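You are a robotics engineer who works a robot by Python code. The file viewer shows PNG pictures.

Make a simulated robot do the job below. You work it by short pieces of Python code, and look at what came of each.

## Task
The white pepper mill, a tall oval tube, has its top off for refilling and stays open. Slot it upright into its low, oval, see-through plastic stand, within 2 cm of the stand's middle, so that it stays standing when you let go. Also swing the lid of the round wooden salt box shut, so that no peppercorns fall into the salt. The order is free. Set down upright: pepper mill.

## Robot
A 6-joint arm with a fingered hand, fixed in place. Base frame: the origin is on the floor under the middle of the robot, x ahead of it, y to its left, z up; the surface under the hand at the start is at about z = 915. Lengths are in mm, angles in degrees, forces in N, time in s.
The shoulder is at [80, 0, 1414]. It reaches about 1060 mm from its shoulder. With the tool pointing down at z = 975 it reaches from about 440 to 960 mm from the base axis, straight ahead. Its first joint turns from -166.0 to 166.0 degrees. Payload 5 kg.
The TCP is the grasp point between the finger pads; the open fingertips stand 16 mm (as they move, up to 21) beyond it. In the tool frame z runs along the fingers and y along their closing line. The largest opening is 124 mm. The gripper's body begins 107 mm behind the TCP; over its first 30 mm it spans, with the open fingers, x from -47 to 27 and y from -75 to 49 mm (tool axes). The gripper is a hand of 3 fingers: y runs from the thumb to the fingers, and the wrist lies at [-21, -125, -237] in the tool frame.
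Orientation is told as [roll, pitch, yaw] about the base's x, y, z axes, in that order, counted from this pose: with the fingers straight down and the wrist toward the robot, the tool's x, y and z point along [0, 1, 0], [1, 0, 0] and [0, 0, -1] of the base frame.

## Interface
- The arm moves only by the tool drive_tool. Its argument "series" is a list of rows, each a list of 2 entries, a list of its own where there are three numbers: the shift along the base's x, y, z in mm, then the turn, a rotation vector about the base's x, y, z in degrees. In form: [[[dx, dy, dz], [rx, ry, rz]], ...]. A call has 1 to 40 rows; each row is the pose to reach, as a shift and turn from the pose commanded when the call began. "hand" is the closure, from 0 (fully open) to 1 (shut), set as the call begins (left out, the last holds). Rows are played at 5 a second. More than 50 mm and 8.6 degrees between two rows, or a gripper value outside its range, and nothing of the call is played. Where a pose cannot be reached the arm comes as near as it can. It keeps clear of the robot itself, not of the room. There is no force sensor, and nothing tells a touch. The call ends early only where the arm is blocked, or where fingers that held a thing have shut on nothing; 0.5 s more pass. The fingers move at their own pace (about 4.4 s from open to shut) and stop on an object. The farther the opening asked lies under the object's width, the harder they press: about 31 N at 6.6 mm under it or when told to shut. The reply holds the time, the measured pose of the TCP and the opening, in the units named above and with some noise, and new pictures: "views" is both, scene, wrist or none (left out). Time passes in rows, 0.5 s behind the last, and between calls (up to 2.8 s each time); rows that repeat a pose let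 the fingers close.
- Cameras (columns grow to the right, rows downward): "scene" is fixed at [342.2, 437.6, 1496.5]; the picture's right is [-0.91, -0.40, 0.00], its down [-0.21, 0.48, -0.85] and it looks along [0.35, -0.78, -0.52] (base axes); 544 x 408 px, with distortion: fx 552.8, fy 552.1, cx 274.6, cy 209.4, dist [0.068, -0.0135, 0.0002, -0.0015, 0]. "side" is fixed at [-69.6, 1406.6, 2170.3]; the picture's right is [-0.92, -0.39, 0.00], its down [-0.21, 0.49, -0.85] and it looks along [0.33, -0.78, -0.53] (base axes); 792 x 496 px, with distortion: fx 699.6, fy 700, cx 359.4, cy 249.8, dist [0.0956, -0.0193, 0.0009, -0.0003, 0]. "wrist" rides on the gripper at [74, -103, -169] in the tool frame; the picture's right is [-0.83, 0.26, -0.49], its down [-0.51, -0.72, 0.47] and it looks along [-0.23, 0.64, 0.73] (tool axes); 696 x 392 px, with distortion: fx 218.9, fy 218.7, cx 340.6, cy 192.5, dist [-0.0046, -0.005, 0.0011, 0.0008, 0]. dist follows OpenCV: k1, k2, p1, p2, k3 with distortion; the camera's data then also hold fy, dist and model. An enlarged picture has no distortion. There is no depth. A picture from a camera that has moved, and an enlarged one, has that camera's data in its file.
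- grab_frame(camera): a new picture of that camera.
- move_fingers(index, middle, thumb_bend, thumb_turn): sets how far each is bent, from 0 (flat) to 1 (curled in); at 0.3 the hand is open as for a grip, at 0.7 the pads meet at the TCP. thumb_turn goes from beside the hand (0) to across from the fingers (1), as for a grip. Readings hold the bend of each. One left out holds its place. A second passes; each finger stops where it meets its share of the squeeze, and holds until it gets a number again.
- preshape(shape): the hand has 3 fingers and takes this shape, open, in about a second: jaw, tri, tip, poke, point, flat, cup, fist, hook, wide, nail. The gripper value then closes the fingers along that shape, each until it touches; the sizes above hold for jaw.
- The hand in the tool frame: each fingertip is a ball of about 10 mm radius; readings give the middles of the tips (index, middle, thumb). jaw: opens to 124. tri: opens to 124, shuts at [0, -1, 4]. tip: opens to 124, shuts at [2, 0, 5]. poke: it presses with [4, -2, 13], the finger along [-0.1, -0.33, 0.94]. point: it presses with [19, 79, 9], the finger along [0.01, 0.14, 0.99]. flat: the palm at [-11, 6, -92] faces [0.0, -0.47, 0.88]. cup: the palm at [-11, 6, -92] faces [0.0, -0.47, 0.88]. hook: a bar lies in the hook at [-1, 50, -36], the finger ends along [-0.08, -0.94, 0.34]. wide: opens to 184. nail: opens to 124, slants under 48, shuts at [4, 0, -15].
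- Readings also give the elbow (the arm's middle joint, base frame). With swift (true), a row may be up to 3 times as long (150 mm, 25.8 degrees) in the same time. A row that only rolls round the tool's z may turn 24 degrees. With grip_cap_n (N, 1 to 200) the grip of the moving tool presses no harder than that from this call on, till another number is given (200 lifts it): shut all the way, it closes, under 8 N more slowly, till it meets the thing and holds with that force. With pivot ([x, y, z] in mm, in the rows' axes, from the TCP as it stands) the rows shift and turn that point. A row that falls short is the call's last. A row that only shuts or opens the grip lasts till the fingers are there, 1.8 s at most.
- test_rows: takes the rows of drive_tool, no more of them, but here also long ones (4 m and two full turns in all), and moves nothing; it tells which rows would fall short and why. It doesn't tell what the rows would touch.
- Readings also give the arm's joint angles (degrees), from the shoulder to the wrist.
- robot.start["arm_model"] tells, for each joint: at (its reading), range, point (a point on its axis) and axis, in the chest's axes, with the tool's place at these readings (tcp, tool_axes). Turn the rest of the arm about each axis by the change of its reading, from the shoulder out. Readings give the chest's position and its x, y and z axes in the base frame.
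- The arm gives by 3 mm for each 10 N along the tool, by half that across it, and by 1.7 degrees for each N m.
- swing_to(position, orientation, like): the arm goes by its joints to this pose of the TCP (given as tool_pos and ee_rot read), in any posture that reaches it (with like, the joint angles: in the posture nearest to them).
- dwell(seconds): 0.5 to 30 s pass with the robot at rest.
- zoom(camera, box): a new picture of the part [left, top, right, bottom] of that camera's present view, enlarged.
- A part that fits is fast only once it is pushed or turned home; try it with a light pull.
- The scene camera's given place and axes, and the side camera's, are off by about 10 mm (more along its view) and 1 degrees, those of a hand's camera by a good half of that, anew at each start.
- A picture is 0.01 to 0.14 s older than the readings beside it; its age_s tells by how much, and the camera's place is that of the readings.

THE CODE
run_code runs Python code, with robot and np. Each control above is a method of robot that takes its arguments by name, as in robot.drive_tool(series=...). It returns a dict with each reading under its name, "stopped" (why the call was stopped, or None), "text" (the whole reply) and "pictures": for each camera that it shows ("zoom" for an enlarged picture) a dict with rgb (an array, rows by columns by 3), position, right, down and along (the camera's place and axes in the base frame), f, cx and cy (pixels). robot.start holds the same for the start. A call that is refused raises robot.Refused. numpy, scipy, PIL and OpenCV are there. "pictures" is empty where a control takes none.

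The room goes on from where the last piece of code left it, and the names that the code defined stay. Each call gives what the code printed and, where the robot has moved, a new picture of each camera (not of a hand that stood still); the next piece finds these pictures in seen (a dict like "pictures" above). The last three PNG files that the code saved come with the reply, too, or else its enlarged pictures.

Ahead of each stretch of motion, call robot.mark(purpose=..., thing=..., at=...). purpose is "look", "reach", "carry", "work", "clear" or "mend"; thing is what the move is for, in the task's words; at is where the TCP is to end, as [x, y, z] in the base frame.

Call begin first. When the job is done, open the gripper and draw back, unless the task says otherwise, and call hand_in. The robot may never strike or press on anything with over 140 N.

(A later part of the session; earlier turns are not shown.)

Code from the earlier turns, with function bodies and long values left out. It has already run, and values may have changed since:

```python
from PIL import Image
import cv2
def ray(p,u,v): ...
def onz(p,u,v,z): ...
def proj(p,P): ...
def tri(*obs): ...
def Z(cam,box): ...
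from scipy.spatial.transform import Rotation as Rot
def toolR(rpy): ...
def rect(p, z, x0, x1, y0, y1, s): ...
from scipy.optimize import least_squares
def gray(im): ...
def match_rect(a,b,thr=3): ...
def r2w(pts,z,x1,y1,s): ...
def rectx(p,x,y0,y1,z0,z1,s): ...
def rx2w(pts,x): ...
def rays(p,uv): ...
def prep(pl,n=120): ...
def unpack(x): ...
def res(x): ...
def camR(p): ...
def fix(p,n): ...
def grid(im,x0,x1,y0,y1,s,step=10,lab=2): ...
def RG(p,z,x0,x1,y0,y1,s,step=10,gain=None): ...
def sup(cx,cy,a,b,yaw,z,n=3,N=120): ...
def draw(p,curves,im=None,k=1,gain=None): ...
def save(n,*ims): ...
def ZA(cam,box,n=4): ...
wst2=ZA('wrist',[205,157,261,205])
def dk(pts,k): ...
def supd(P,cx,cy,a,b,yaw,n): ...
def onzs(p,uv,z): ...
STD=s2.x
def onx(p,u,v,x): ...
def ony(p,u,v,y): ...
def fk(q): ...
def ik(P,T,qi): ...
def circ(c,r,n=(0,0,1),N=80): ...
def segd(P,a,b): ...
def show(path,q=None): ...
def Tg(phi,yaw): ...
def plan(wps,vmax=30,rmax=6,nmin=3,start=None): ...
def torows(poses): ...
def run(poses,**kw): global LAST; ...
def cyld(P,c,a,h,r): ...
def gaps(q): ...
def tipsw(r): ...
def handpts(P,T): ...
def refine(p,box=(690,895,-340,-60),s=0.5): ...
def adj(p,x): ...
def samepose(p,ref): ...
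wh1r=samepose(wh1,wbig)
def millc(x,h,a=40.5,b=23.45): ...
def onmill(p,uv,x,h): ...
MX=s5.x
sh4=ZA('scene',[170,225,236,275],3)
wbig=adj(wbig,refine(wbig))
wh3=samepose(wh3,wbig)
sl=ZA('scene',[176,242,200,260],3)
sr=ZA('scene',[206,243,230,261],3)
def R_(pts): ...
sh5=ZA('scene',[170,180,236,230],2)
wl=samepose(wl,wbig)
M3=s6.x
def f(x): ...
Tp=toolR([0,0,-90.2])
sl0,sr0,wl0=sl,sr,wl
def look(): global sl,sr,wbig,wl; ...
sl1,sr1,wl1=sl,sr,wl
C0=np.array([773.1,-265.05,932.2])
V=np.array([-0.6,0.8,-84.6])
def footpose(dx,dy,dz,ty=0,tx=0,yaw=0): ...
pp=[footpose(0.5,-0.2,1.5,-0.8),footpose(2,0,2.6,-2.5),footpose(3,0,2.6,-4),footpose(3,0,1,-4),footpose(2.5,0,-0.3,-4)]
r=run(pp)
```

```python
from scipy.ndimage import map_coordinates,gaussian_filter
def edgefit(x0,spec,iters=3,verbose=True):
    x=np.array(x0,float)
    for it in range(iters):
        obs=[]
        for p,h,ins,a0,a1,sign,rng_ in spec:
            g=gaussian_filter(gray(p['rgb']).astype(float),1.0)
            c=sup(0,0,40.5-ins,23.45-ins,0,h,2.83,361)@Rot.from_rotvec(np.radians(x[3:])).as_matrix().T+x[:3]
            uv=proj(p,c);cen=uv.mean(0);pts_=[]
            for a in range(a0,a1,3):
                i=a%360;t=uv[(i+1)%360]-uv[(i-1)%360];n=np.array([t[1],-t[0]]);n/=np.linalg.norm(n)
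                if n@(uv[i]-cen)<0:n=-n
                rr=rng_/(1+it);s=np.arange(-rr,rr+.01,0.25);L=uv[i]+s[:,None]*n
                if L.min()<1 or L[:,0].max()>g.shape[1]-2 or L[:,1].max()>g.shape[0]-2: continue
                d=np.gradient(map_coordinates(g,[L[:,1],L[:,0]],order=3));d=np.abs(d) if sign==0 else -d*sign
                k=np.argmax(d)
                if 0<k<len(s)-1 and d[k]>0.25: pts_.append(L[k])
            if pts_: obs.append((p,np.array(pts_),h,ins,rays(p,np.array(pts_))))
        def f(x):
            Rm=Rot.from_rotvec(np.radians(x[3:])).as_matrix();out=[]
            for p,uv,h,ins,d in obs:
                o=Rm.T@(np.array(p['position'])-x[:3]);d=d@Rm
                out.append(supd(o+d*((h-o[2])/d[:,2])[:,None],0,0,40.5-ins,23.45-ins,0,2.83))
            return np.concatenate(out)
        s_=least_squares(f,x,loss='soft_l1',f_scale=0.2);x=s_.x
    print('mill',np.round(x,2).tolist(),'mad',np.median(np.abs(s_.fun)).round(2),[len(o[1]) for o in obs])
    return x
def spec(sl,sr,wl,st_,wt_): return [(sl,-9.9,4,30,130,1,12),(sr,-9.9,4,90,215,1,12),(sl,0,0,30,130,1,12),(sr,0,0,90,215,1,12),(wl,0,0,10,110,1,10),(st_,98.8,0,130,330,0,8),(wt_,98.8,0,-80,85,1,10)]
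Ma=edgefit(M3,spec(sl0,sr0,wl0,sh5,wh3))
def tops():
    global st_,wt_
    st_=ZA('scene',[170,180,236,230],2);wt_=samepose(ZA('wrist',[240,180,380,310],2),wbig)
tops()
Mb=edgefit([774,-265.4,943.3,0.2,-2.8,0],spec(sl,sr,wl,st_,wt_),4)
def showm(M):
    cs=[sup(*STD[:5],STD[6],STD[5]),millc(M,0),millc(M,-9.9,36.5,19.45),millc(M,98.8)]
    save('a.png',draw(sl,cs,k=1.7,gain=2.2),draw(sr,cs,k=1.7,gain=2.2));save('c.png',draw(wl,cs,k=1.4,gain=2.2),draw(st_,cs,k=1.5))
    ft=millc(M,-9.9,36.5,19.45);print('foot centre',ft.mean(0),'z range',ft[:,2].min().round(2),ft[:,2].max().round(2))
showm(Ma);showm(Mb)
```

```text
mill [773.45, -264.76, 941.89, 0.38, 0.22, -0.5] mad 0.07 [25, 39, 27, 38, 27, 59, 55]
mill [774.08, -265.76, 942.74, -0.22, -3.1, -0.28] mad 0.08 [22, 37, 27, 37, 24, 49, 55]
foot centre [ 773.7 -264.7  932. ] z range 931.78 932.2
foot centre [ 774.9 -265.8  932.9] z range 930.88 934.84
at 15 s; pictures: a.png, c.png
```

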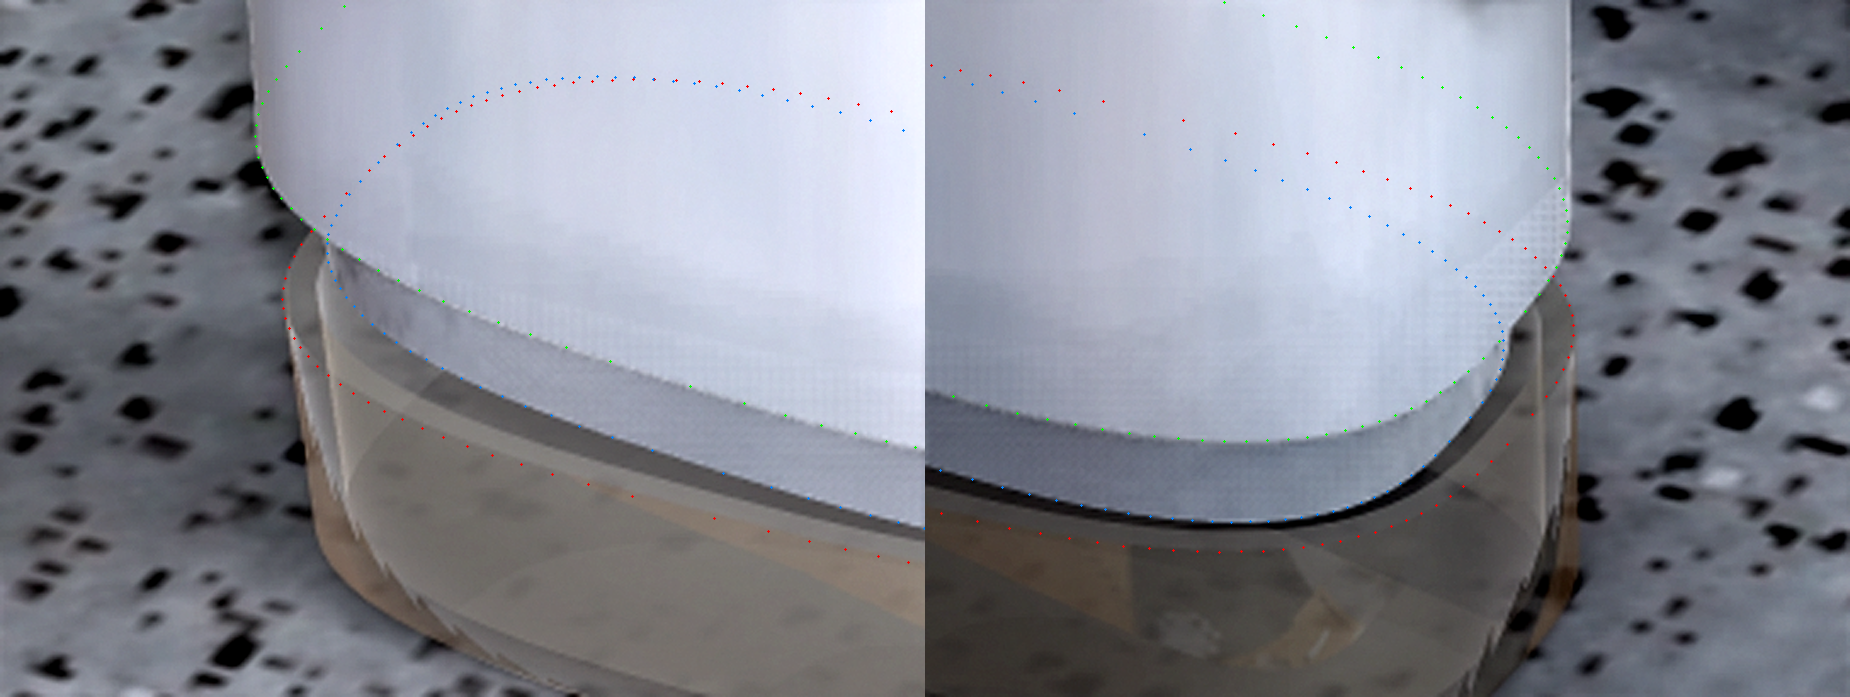

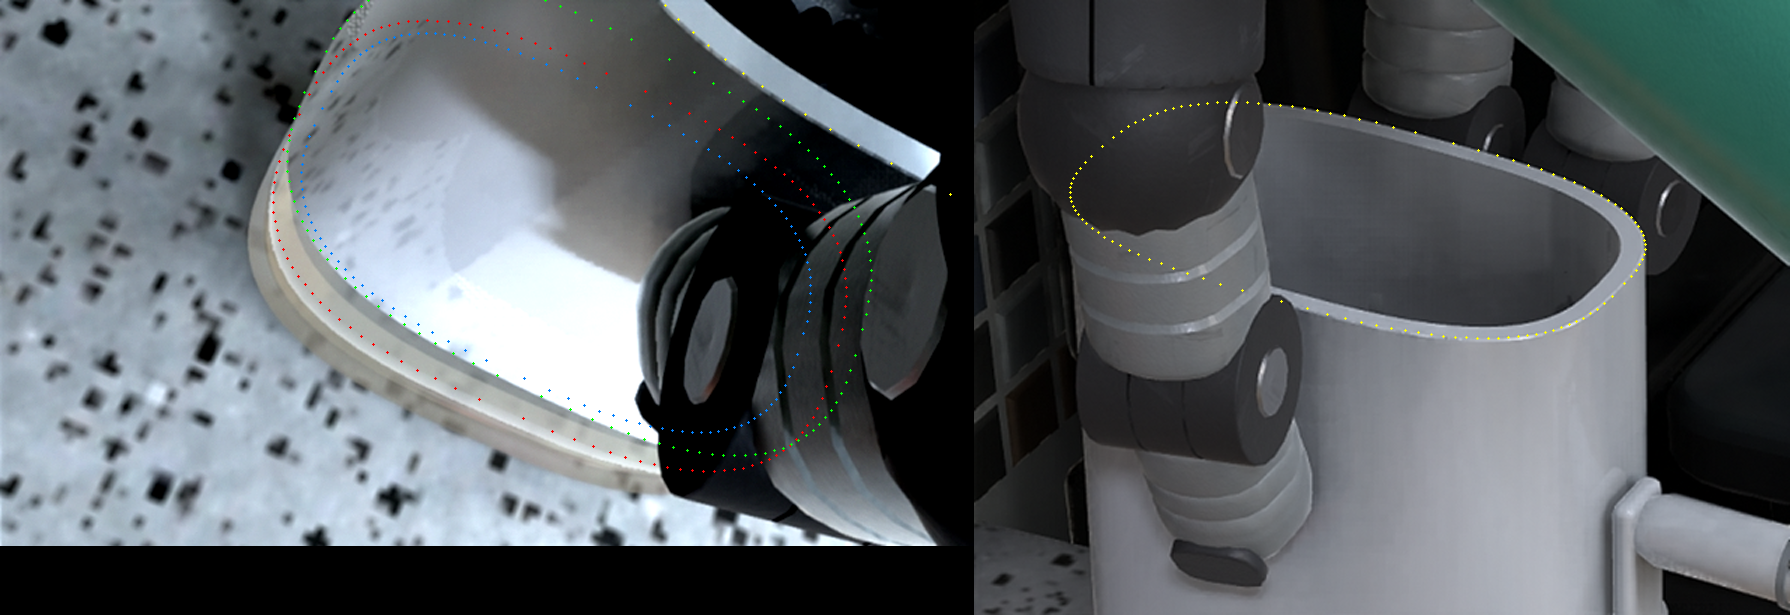

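```python
def edges(p,c,a0,a1,sign,rr,sig=1.0,step=2):
    g=gaussian_filter(gray(p['rgb']).astype(float),sig);uv=proj(p,c);cen=uv.mean(0);out=[]
    for a in range(a0,a1,step):
        i=a%360;t=uv[(i+1)%360]-uv[(i-1)%360];n=np.array([t[1],-t[0]]);n/=np.linalg.norm(n)
        if n@(uv[i]-cen)<0:n=-n
        s=np.arange(-rr,rr+.01,0.25);L=uv[i]+s[:,None]*n
        if L.min()<1 or L[:,0].max()>g.shape[1]-2 or L[:,1].max()>g.shape[0]-2: continue
        d=np.gradient(map_coordinates(g,[L[:,1],L[:,0]],order=3));d=np.abs(d) if sign==0 else -d*sign
        k=np.argmax(d)
        if 0<k<len(s)-1 and d[k]>0.15: out.append(L[k])
    return np.array(out)
def chroma(p):
    q=dict(p);im=p['rgb'].astype(float);c=(im[...,0]-im[...,2])/(im.sum(2)+10)*1500+128
    q['rgb']=np.repeat(np.clip(c,0,255).astype(np.uint8)[...,None],3,2);return q
cx,cy,a,b,yaw,n,z,w=STD
co=sup(cx,cy,a,b,yaw,z,n,361);ci=sup(cx,cy,a-w,b-w,yaw,z,n,361)
E1=edges(chroma(wst2),co,-40,125,1,4);E2=edges(chroma(wst2),ci,0,360,-1,4)
def f(x): return np.r_[supd(onzs(wst2,E1,z),x[0],x[1],x[2],x[3],x[4],x[5]),supd(onzs(wst2,E2,z),x[0],x[1],x[2]-x[6],x[3]-x[6],x[4],x[5])]
s_=least_squares(f,[cx,cy,a,b,yaw,n,w],loss='soft_l1',f_scale=0.1);print('start, wrist',np.round(s_.x,2).tolist(),np.median(abs(s_.fun)))
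for nm,(a_,b_,c_) in dict(A=(sl0,sr0,wl0),lift=(sl1,sr1,wl1),now=(sl,sr,wl)).items():
    O=[(a_,edges(a_,ci,55,130,-1,5)),(b_,edges(b_,ci,90,175,-1,5)),(c_,edges(c_,ci,35,92,-1,5))]
    def f(x): return np.concatenate([supd(onzs(p,e,z),x[0],x[1],a-w,b-w,x[2],n) for p,e in O])
    s2_=least_squares(f,[cx,cy,yaw],loss='soft_l1',f_scale=0.1);print(nm,np.round(s2_.x,2).tolist(),np.median(abs(s2_.fun)),[len(e) for p,e in O])
save('a.png',draw(chroma(wst2),[sup(*s_.x[:5],z,s_.x[5])],k=2))
Image.fromarray(np.hstack([np.maximum(RG(p,932.3,728,818,-290,-235,0.1),RG(q,932.3,728,818,-290,-235,0.1)) for p,q in ((sl0,sr0),(sl1,sr1),(sl,sr))])).save('b.png')
```

```text
start, wrist [773.56, -264.86, 39.94, 22.97, 0.11, 2.91, 2.05] 0.054038475368442834
A [773.44, -265.35, 0.19] 0.05885831586222404 [26, 40, 20]
lift [773.07, -265.33, 0.25] 0.05866266603304324 [26, 40, 29]
now [773.17, -265.39, 0.79] 0.09533233250245107 [26, 40, 29]
at 15 s; pictures: a.png, b.png
```

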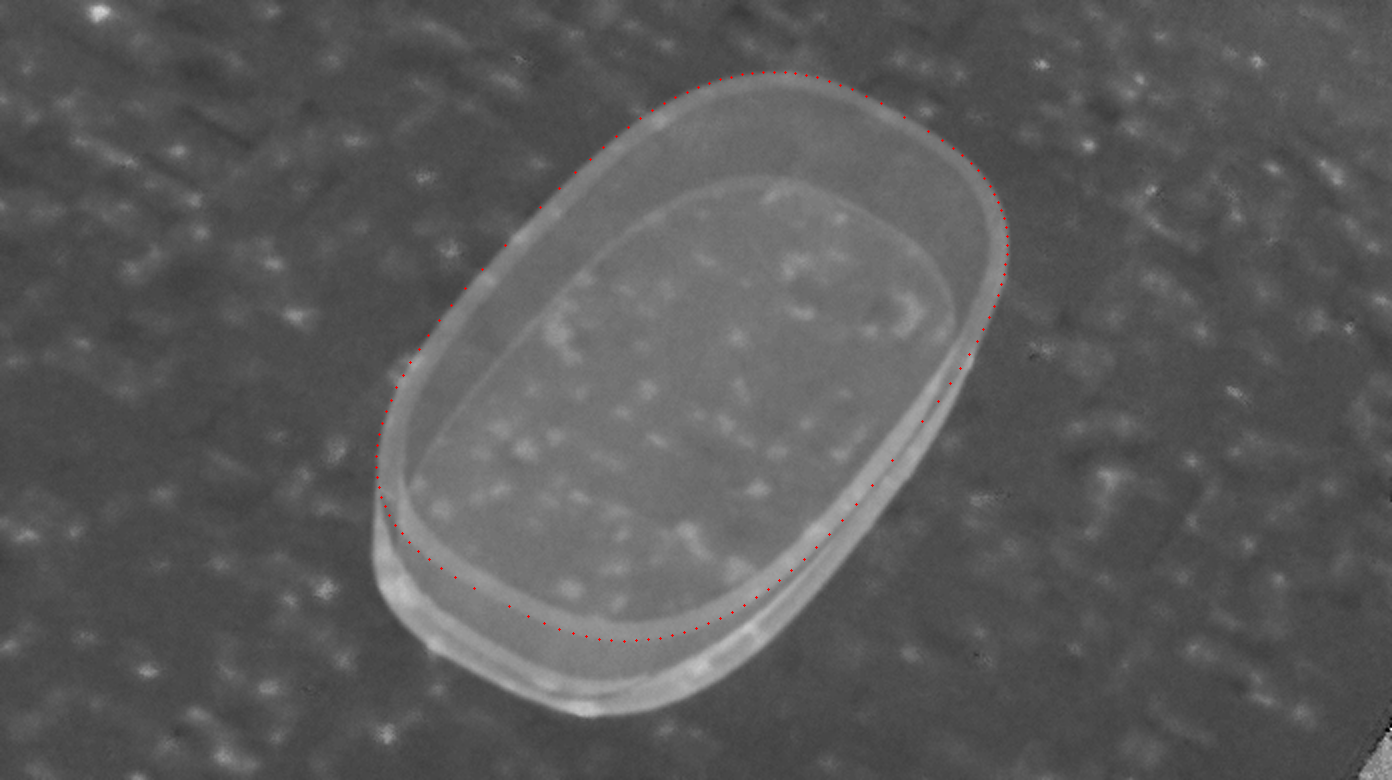

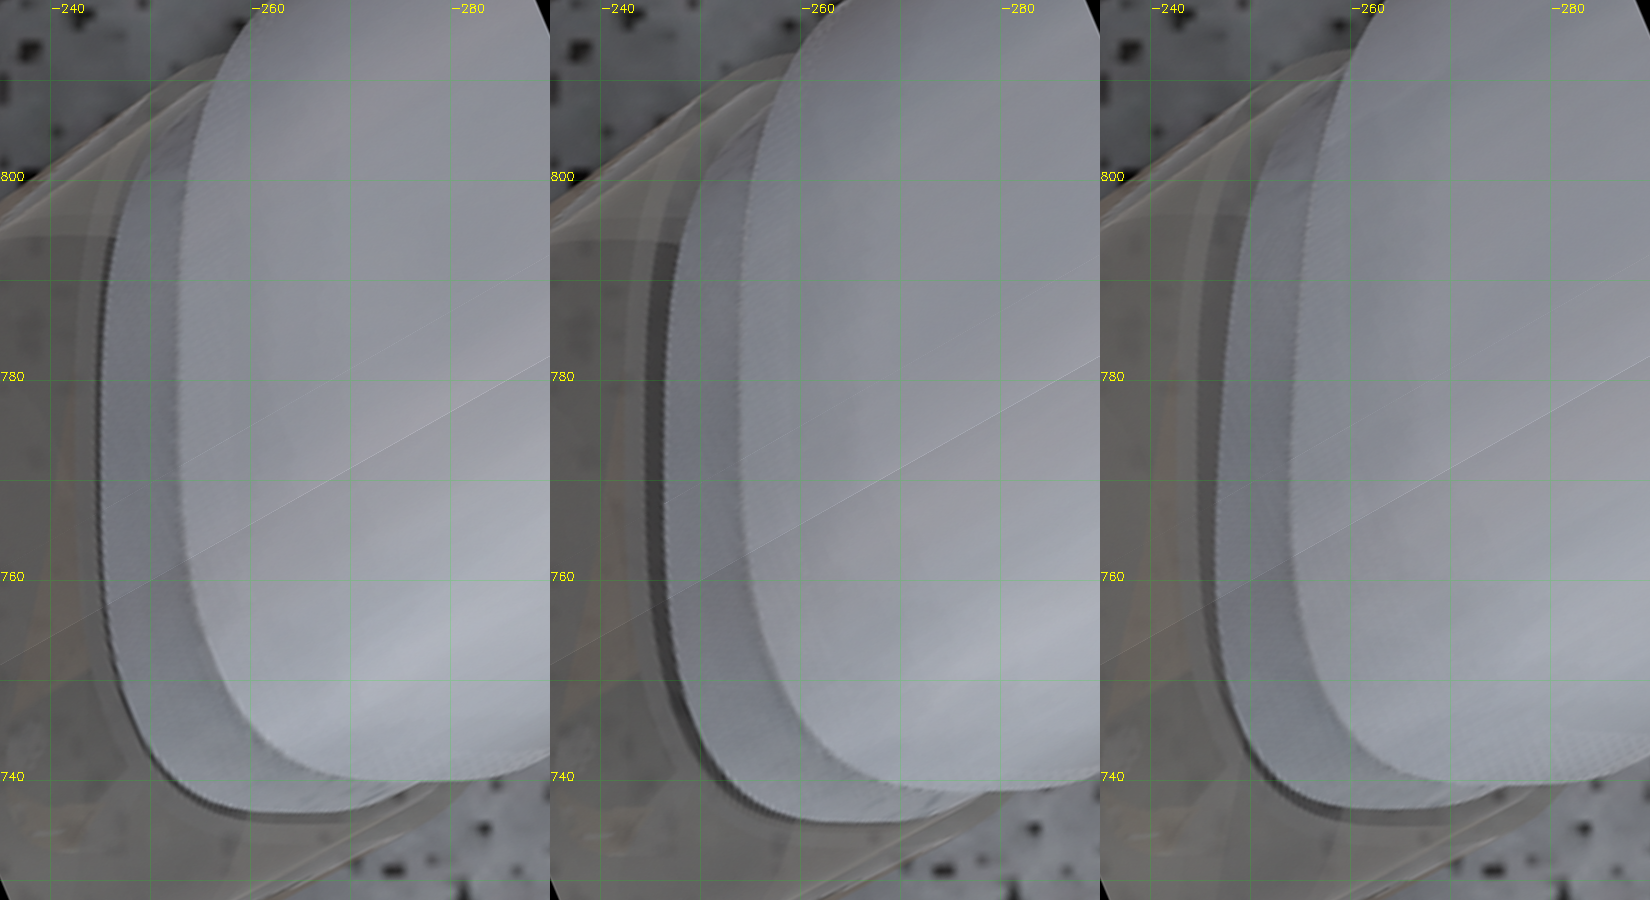

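```python
def standfit(x0):
    x=np.array(x0,float)
    for rr in (8,4):
        ci=sup(x[0],x[1],a-w,b-w,x[2],z,n,361)
        O=[(sl,edges(sl,ci,55,130,-1,rr)),(sr,edges(sr,ci,90,175,-1,rr)),(wl,edges(wl,ci,35,92,-1,rr))];O=[o for o in O if len(o[1])]
        s_=least_squares(lambda x:np.concatenate([supd(onzs(p,e,z),x[0],x[1],a-w,b-w,x[2],n) for p,e in O]),x,loss='soft_l1',f_scale=0.1);x=s_.x
    print('stand',np.round(x,2).tolist(),np.median(abs(s_.fun)).round(2),[len(e) for p,e in O]);return x
r=run([footpose(1.8,0.4,-0.2,-4,0,0.6),footpose(1.0,0.6,-0.5,-4,0,1.0),footpose(0.6,0.6,-1.3,-4,0,1.0),footpose(0.4,0.6,-2.2,-4,0,1.0)])
look();tops()
Mc=edgefit([772.7,-265.2,941.3,0,-3.1,0.6],spec(sl,sr,wl,st_,wt_),5);showm(Mc);SX=standfit([773.1,-265.4,0.8])
```

```text
stopped None cmd [ 768.2 -265.3 1014.4]
clock: 16.0
tool_pos: [767.4, -266.4, 1017.0]
ee_rot: [4.1, -0.2, -89.3]
finger_gap: 39.5
shape: jaw
bend: [0.59, 0.58, 0.57, 1.0]
fingertips: [[7.8, 28.0, 5.3], [-14.7, 27.8, 5.1], [0.8, -33.6, 3.3]]
joint angles: [12.3, 43.0, 0.0, 71.2, -35.6, -98.7, 67.9]
elbow: [384.4, -67.2, 1137.0]
joints allow a turn about the tool's z of: [50.0, -160.0]
chest position: [0.8, 0.2, 1414.0]
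chest axes: [[1.0, 0.0, 0.0001], [0.0, 1.0, -0.0001], [-0.0001, 0.0001, 1.0]]
n 1102 shift [ 0.3 -0.   0. ] [0.62, -0.12, 0.2, 0.03, 0.07, 0.07] 0.12265122066666354
by hand [ 772.8 -264.9  943.1] [-0.  -4.4  1.5]
mill [772.71, -265.23, 943.23, -0.64, -4.16, 0.82] mad 0.08 [21, 33, 26, 37, 24, 51, 55]
foot centre [ 773.7 -265.3  933.4] z range 930.68 936.04
stand [772.49, -265.97, 3.2] 0.17 [8, 19, 28]
at 16 s; pictures: scene, wrist, side, a.png, c.png
```

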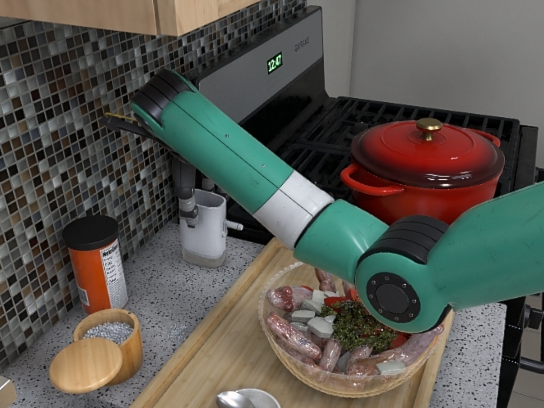

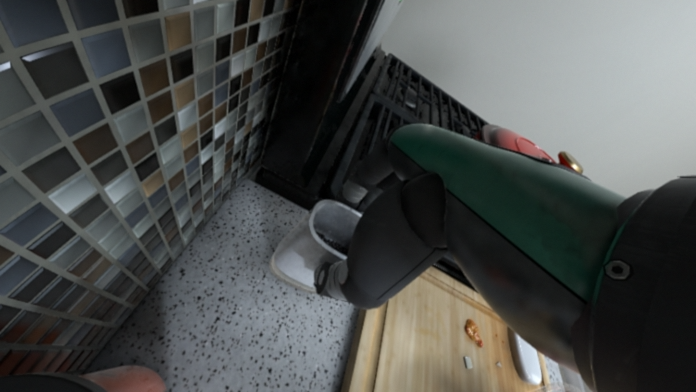

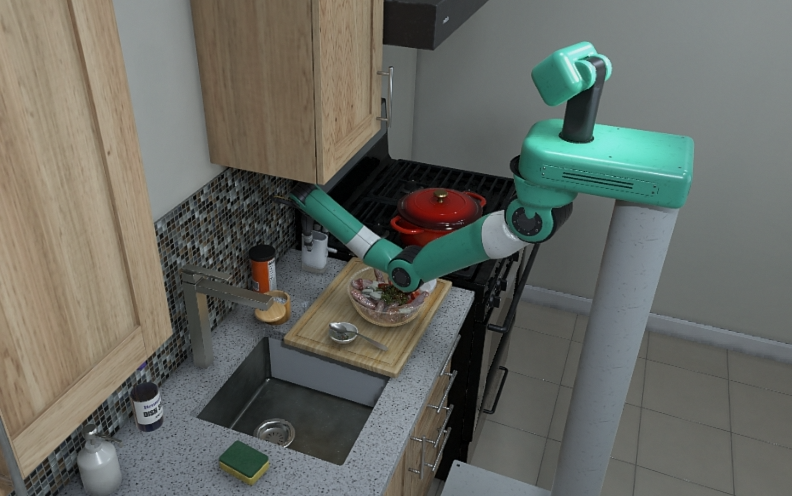

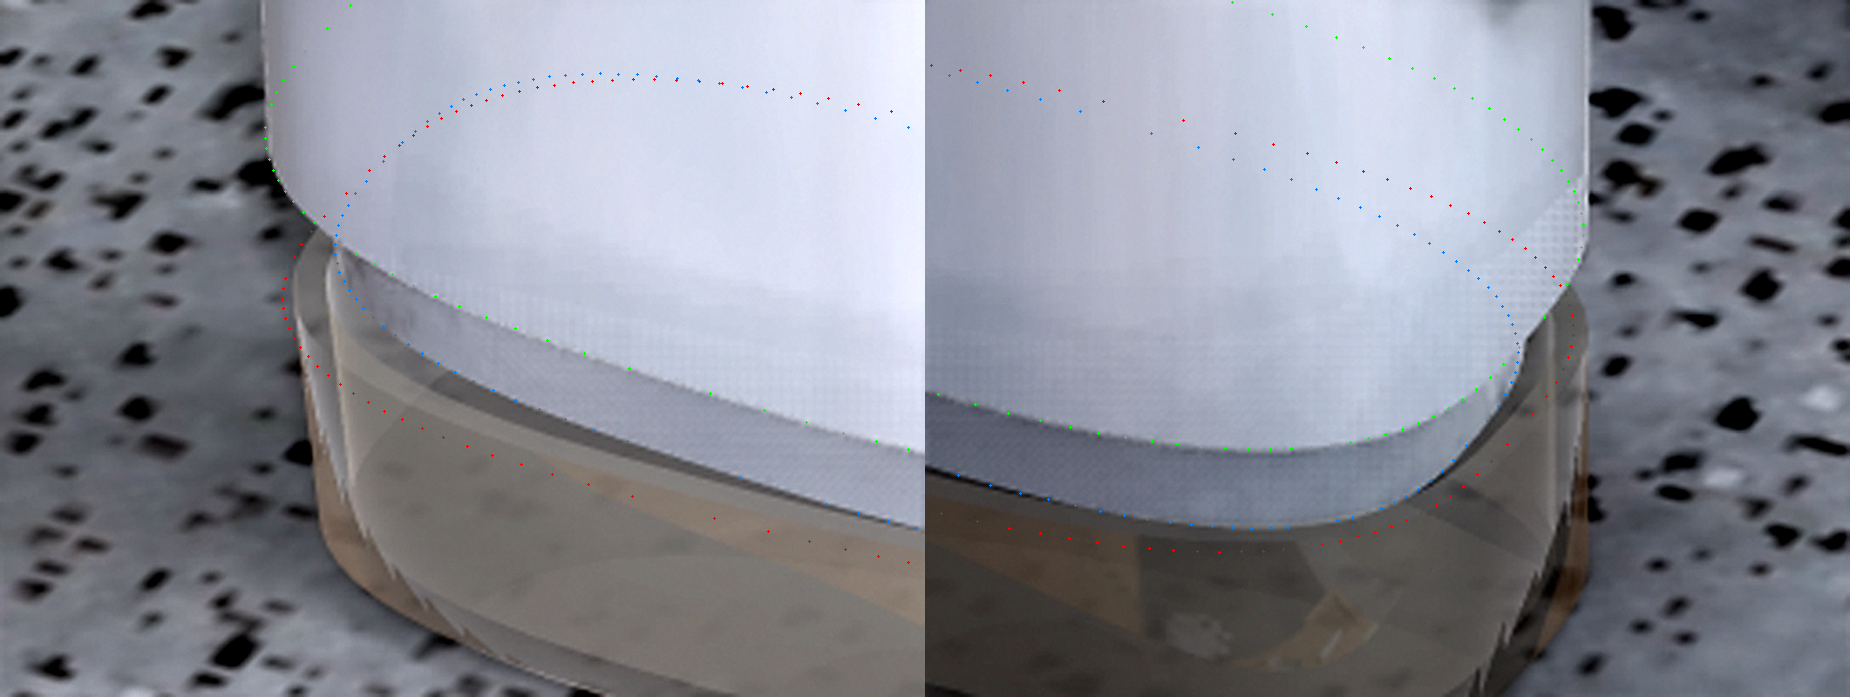

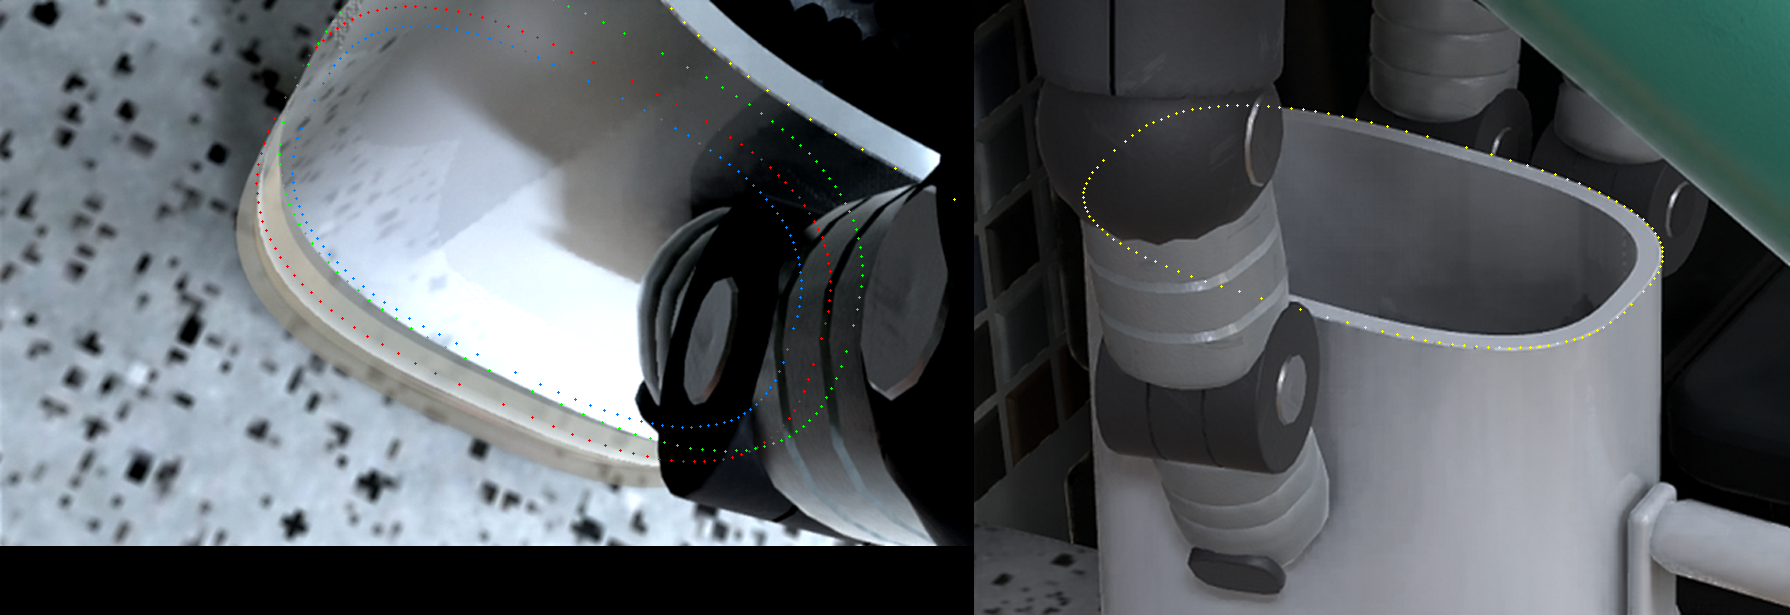

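```python
sh6=ZA('scene',[170,225,236,275],4)
def ch2(p,g=2500):
    q=dict(p);im=gaussian_filter(p['rgb'].astype(float),(1,1,0));c=(im[...,0]-im[...,2])/(im.sum(2)+10)*g+128
    q['rgb']=np.repeat(np.clip(c,0,255).astype(np.uint8)[...,None],3,2);return q
A_=ch2(sh4)['rgb'][...,0];B_=ch2(sh6)['rgb'][...,0]
im1=cv2.resize(np.dstack([A_,B_,B_])[130:380,60:490],None,fx=4,fy=4,interpolation=cv2.INTER_CUBIC)
Image.fromarray(im1).save('a.png')
A_=rect(ch2(wl0),932.3,745,822,-290,-232,0.1)[...,0];B_=rect(ch2(wl),932.3,745,822,-290,-232,0.1)[...,0]
A2=rect(ch2(wl0),914,745,822,-290,-232,0.1)[...,0];B2=rect(ch2(wl),914,745,822,-290,-232,0.1)[...,0]
save('b.png',np.dstack([A_,B_,B_]),np.dstack([A2,B2,B2]))
save('c.png',draw(sh4,[],k=1.7,gain=1.8),draw(sh6,[],k=1.7,gain=1.8))
```

```text
at 16 s; pictures: a.png, b.png, c.png
```

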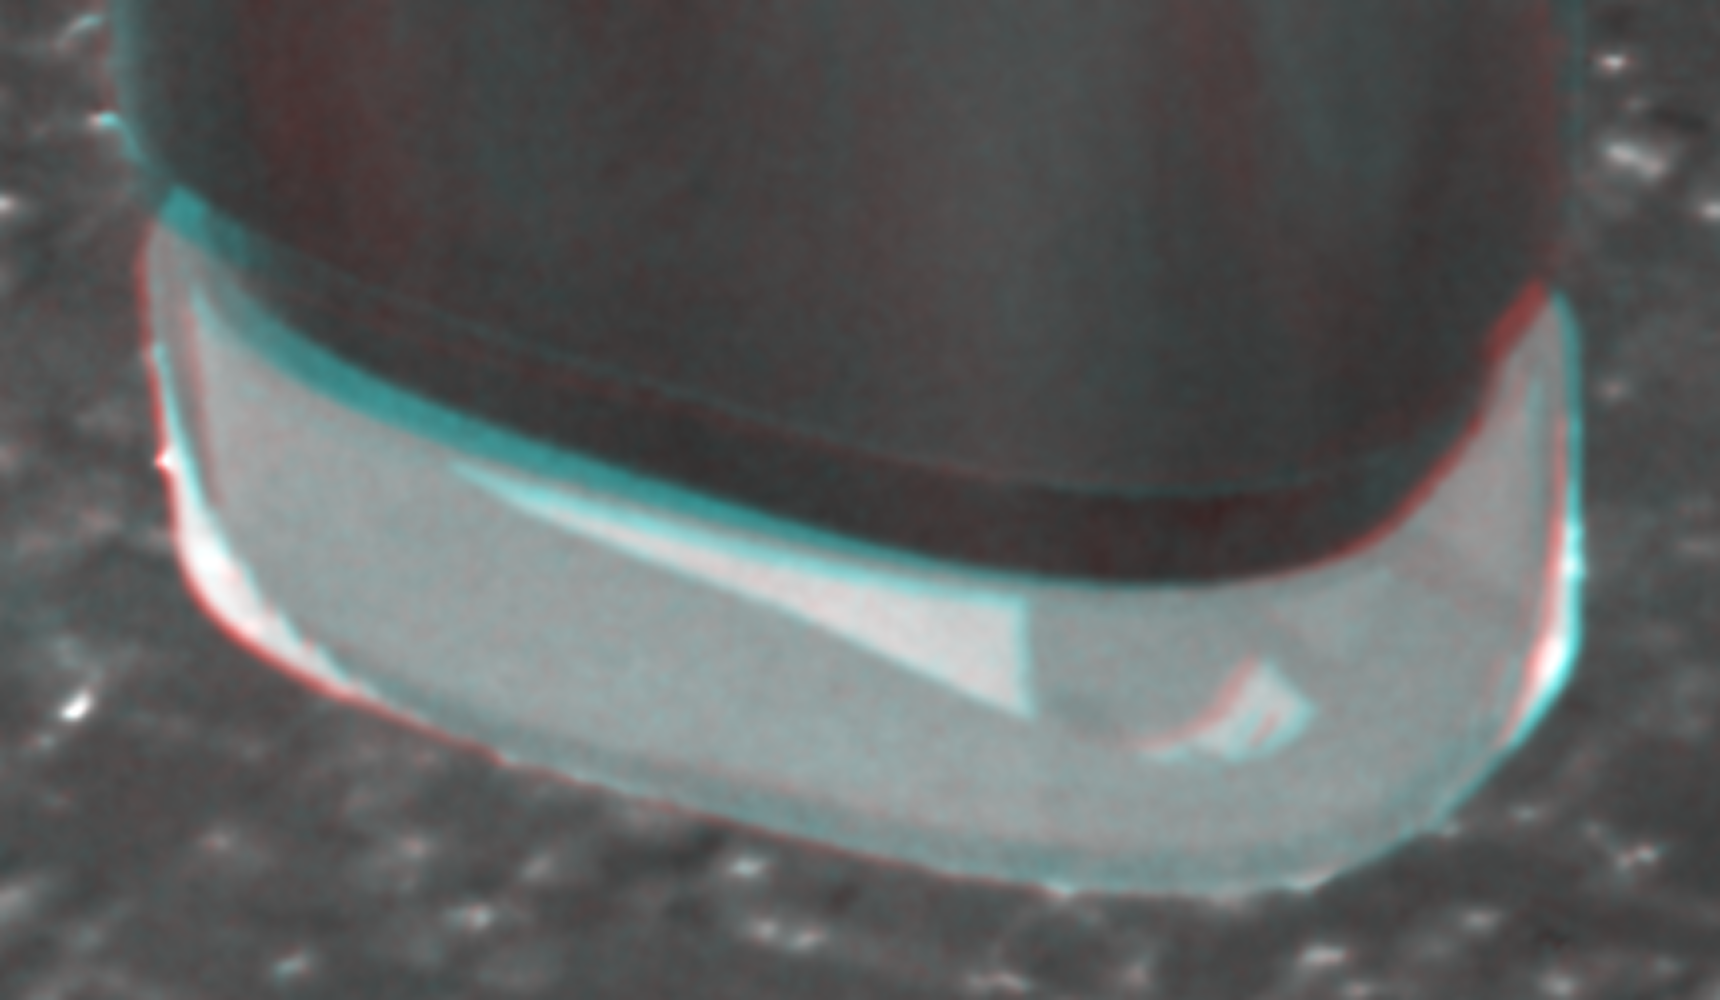

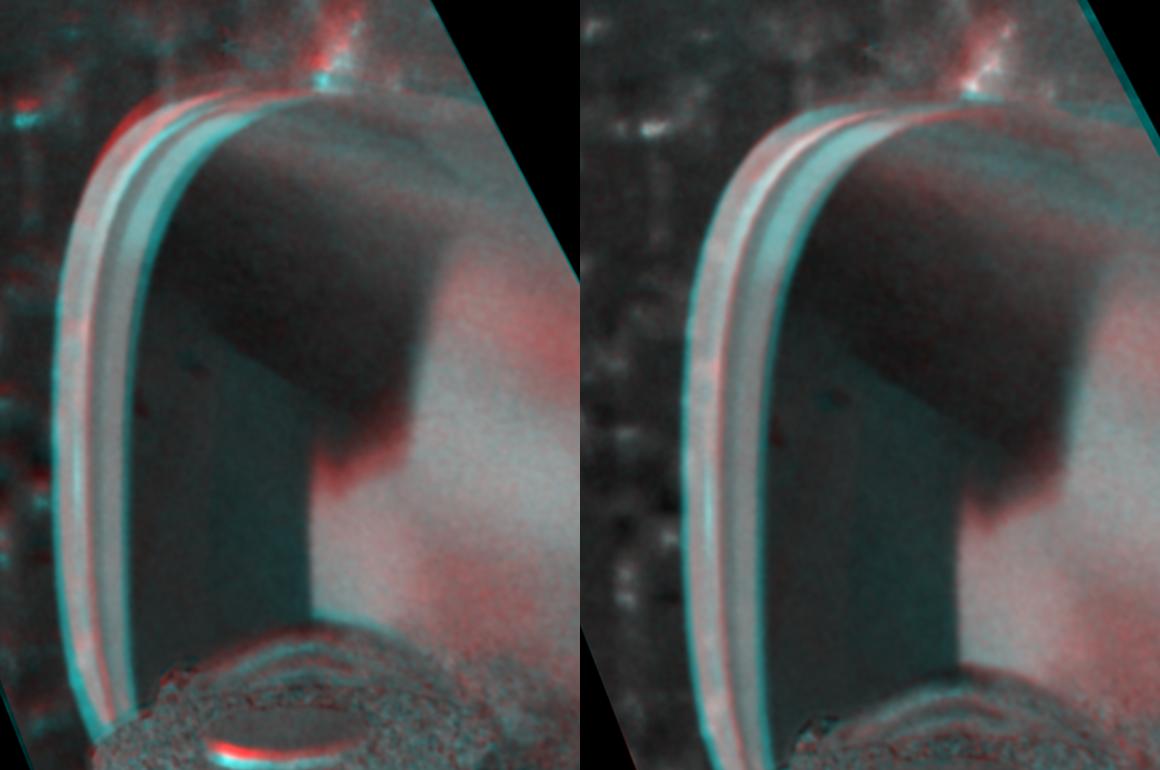

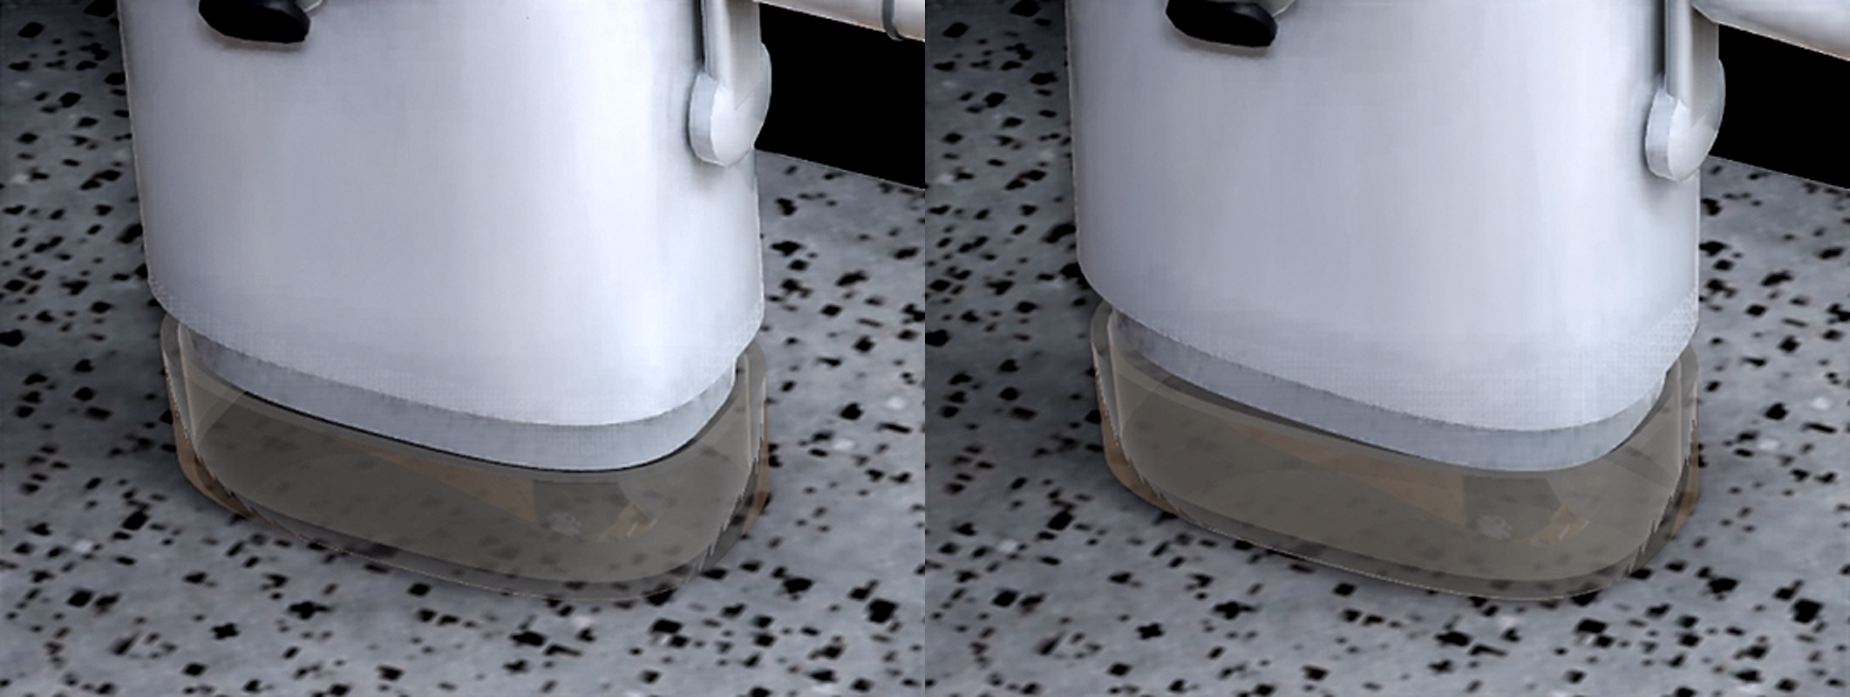

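```python
pp=[footpose(0.6,0.6,1.0,-3.5,0,1.0),footpose(0.5,1.3,1.8,-1.8,2,0.9),footpose(0.3,1.9,1.8,-0.3,4.3,0.8),footpose(0.3,1.9,0.7,-0.3,5,0.8)]
show(pp[-1:],np.array(r['joint angles']))
r=run(pp)
look();tops()
Md=edgefit([772.9,-264.7,943,5,0,0.6],[s[:-1]+(s[-1]*1.6,) for s in spec(sl,sr,wl,st_,wt_)],6);showm(Md);SX=standfit([772.9,-265.3,0.6])
```

```text
[ 773.6 -271.3 1017.1] q [  14.1   47.8   64.   -31.4 -100.7   66.4] e0.0 elb [ 404.1  -81.2 1164.6] w [ 749.8 -167.9 1264.4] bowl gap (81, 76)
stopped None cmd [ 773.6 -271.3 1017.1]
clock: 17.2
tool_pos: [775.0, -271.9, 1017.4]
ee_rot: [0.3, 5.0, -89.4]
finger_gap: 39.5
shape: jaw
bend: [0.59, 0.58, 0.57, 1.0]
fingertips: [[7.8, 28.0, 5.3], [-14.7, 27.8, 5.1], [0.8, -33.6, 3.3]]
joint angles: [14.1, 48.0, 0.0, 63.7, -31.3, -100.7, 66.5]
elbow: [406.7, -82.8, 1166.2]
joints allow a turn about the tool's z of: [30.0, -140.0]
chest position: [1.0, -0.0, 1414.0]
chest axes: [[1.0, 0.0, -0.0001], [0.0, 1.0, 0.0], [0.0001, 0.0, 1.0]]
n 1148 shift [0.6 0.4 0. ] [0.82, 0.28, -0.83, 0.02, 0.06, 0.01] 0.12784443763278483
by hand [ 774.  -264.   943.7] [ 5.1 -0.7  1.3]
mill [773.49, -263.91, 943.58, 4.85, -0.32, 0.66] mad 0.09 [23, 37, 27, 37, 27, 62, 55]
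foot centre [ 773.8 -263.1  933.7] z range 932.02 935.4
stand [774.43, -264.23, -0.8] 0.17 [25, 29, 15]
at 17 s; pictures: scene, wrist, side, a.png, c.png
```

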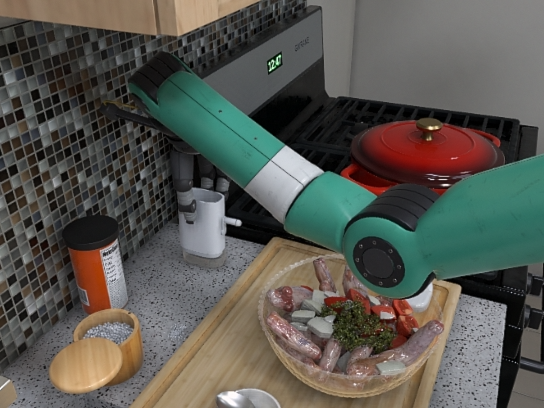

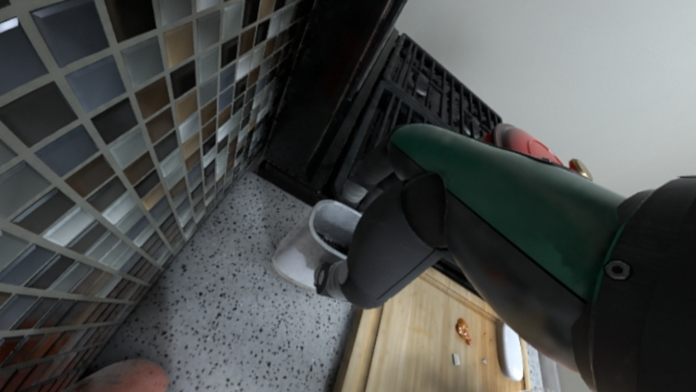

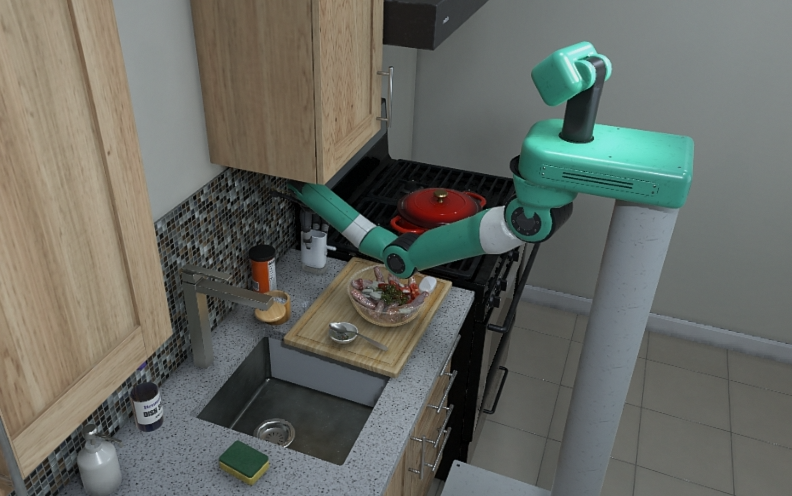

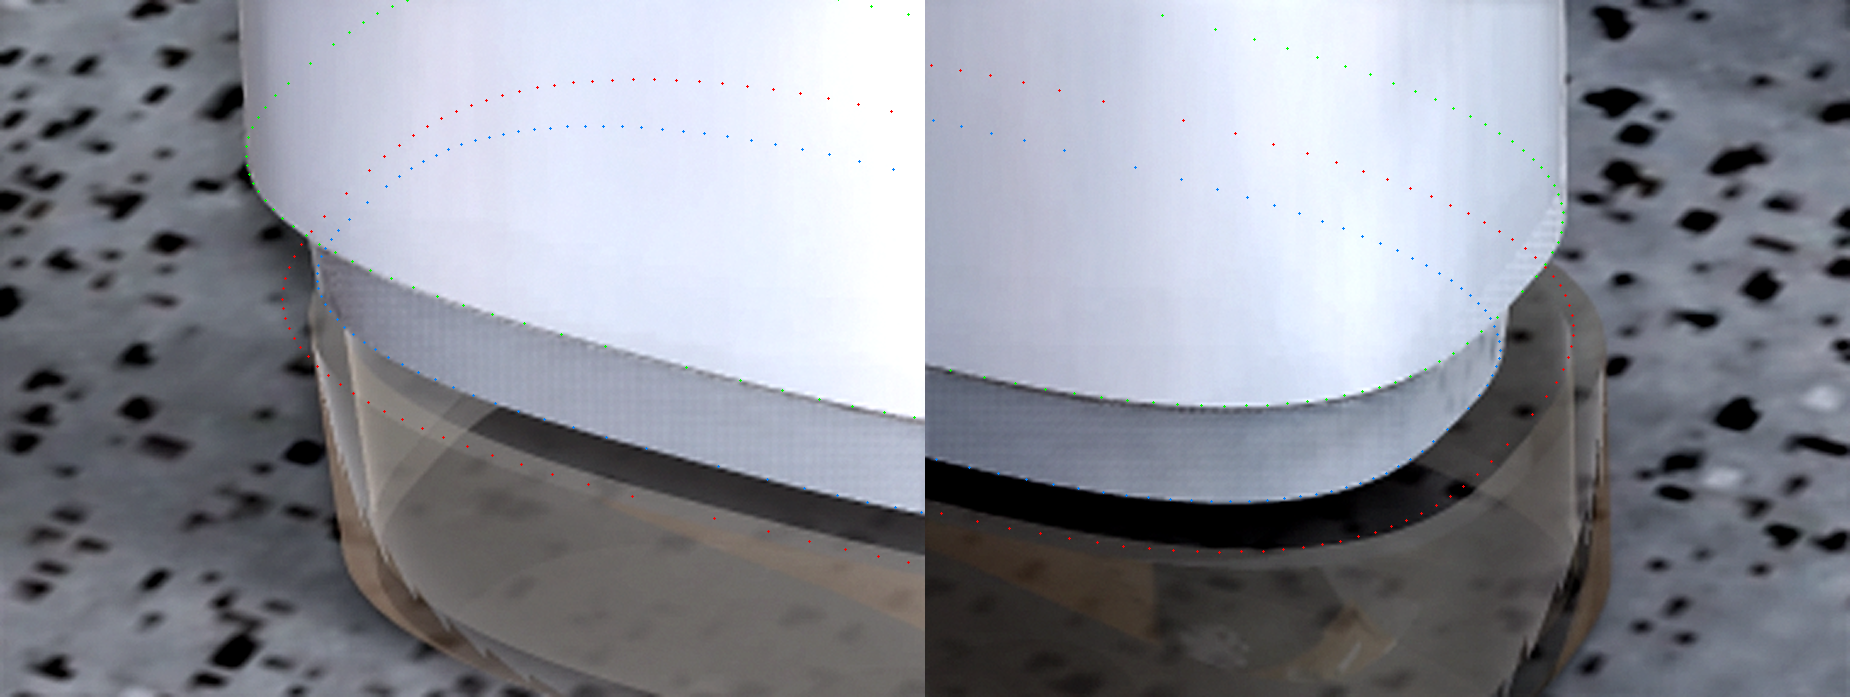

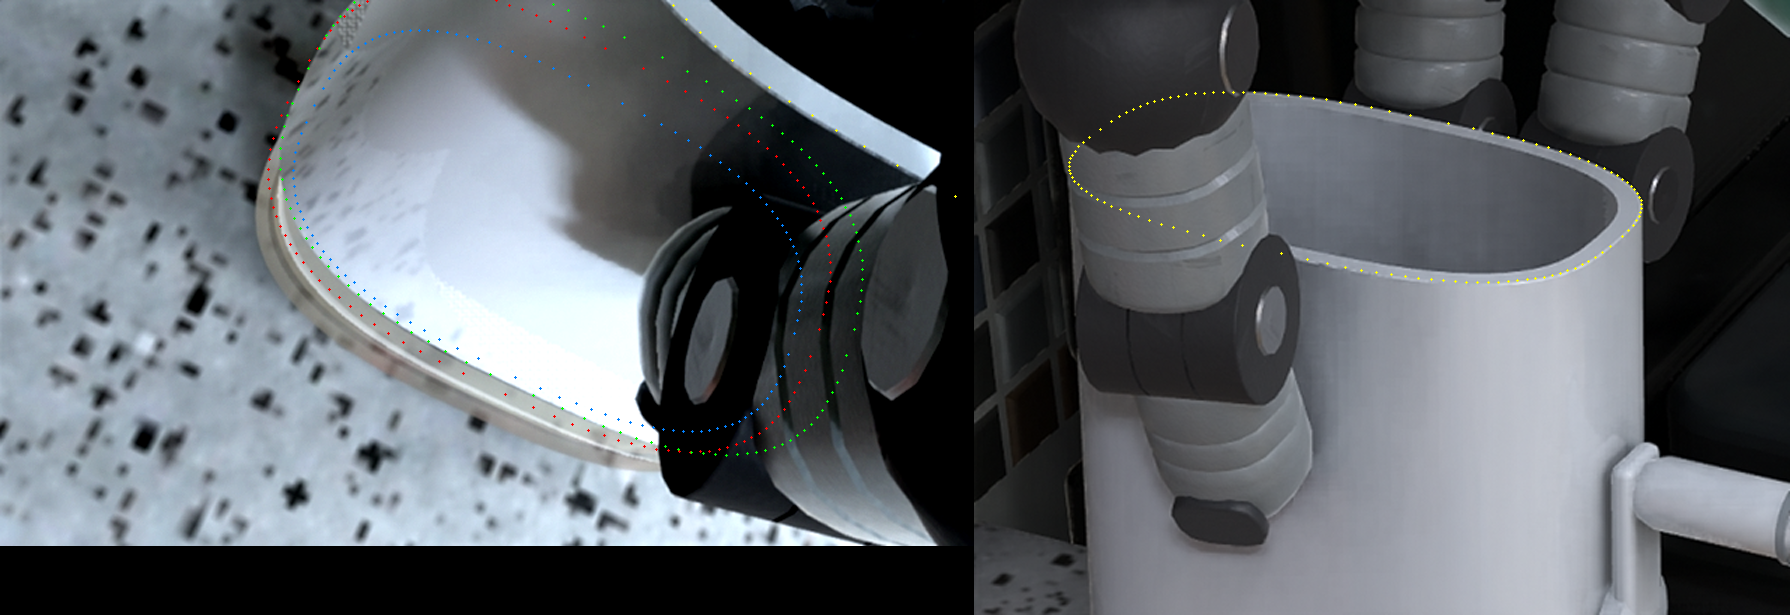

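```python
def standfit(x0,sl_=None,sr_=None,rrs=(10,6,4)):
    x=np.array(x0,float);p1=sl if sl_ is None else sl_;p2=sr if sr_ is None else sr_
    for rr in rrs:
        ci=sup(x[0],x[1],37.95,21.0,x[2],932.45,2.88,361)
        O=[(p1,edges(p1,ci,55,130,-1,rr)),(p2,edges(p2,ci,90,185,-1,rr))];O=[o for o in O if len(o[1])]
        s_=least_squares(lambda x:np.concatenate([supd(onzs(p,e,932.45),x[0],x[1],37.95,21.0,x[2],2.88) for p,e in O]),x,loss='soft_l1',f_scale=0.1);x=s_.x
    print('stand',np.round(x,2).tolist(),np.median(abs(s_.fun)).round(2),[len(e) for p,e in O]);return x
standfit([773.3,-265.1,0.2],sl0,sr0,(4,3));standfit([773.1,-265.1,0.2],sl1,sr1,(5,3))
SX=standfit([771.2,-264.3,0.6])
cs=[sup(SX[0],SX[1],37.95,21,SX[2],932.45,2.88),sup(SX[0],SX[1],39.95,23,SX[2],932.45,2.88)]
save('a.png',draw(sl,cs,k=1.7,gain=2.2),draw(sr,cs,k=1.7,gain=2.2));save('c.png',draw(wl,cs,k=2.2,gain=2.2))
```

```text
stand [773.52, -265.31, -0.07] 0.02 [27, 45]
stand [773.15, -265.29, 0.08] 0.03 [26, 45]
stand [770.58, -264.16, 0.81] 0.02 [25, 45]
at 17 s; pictures: a.png, c.png
```

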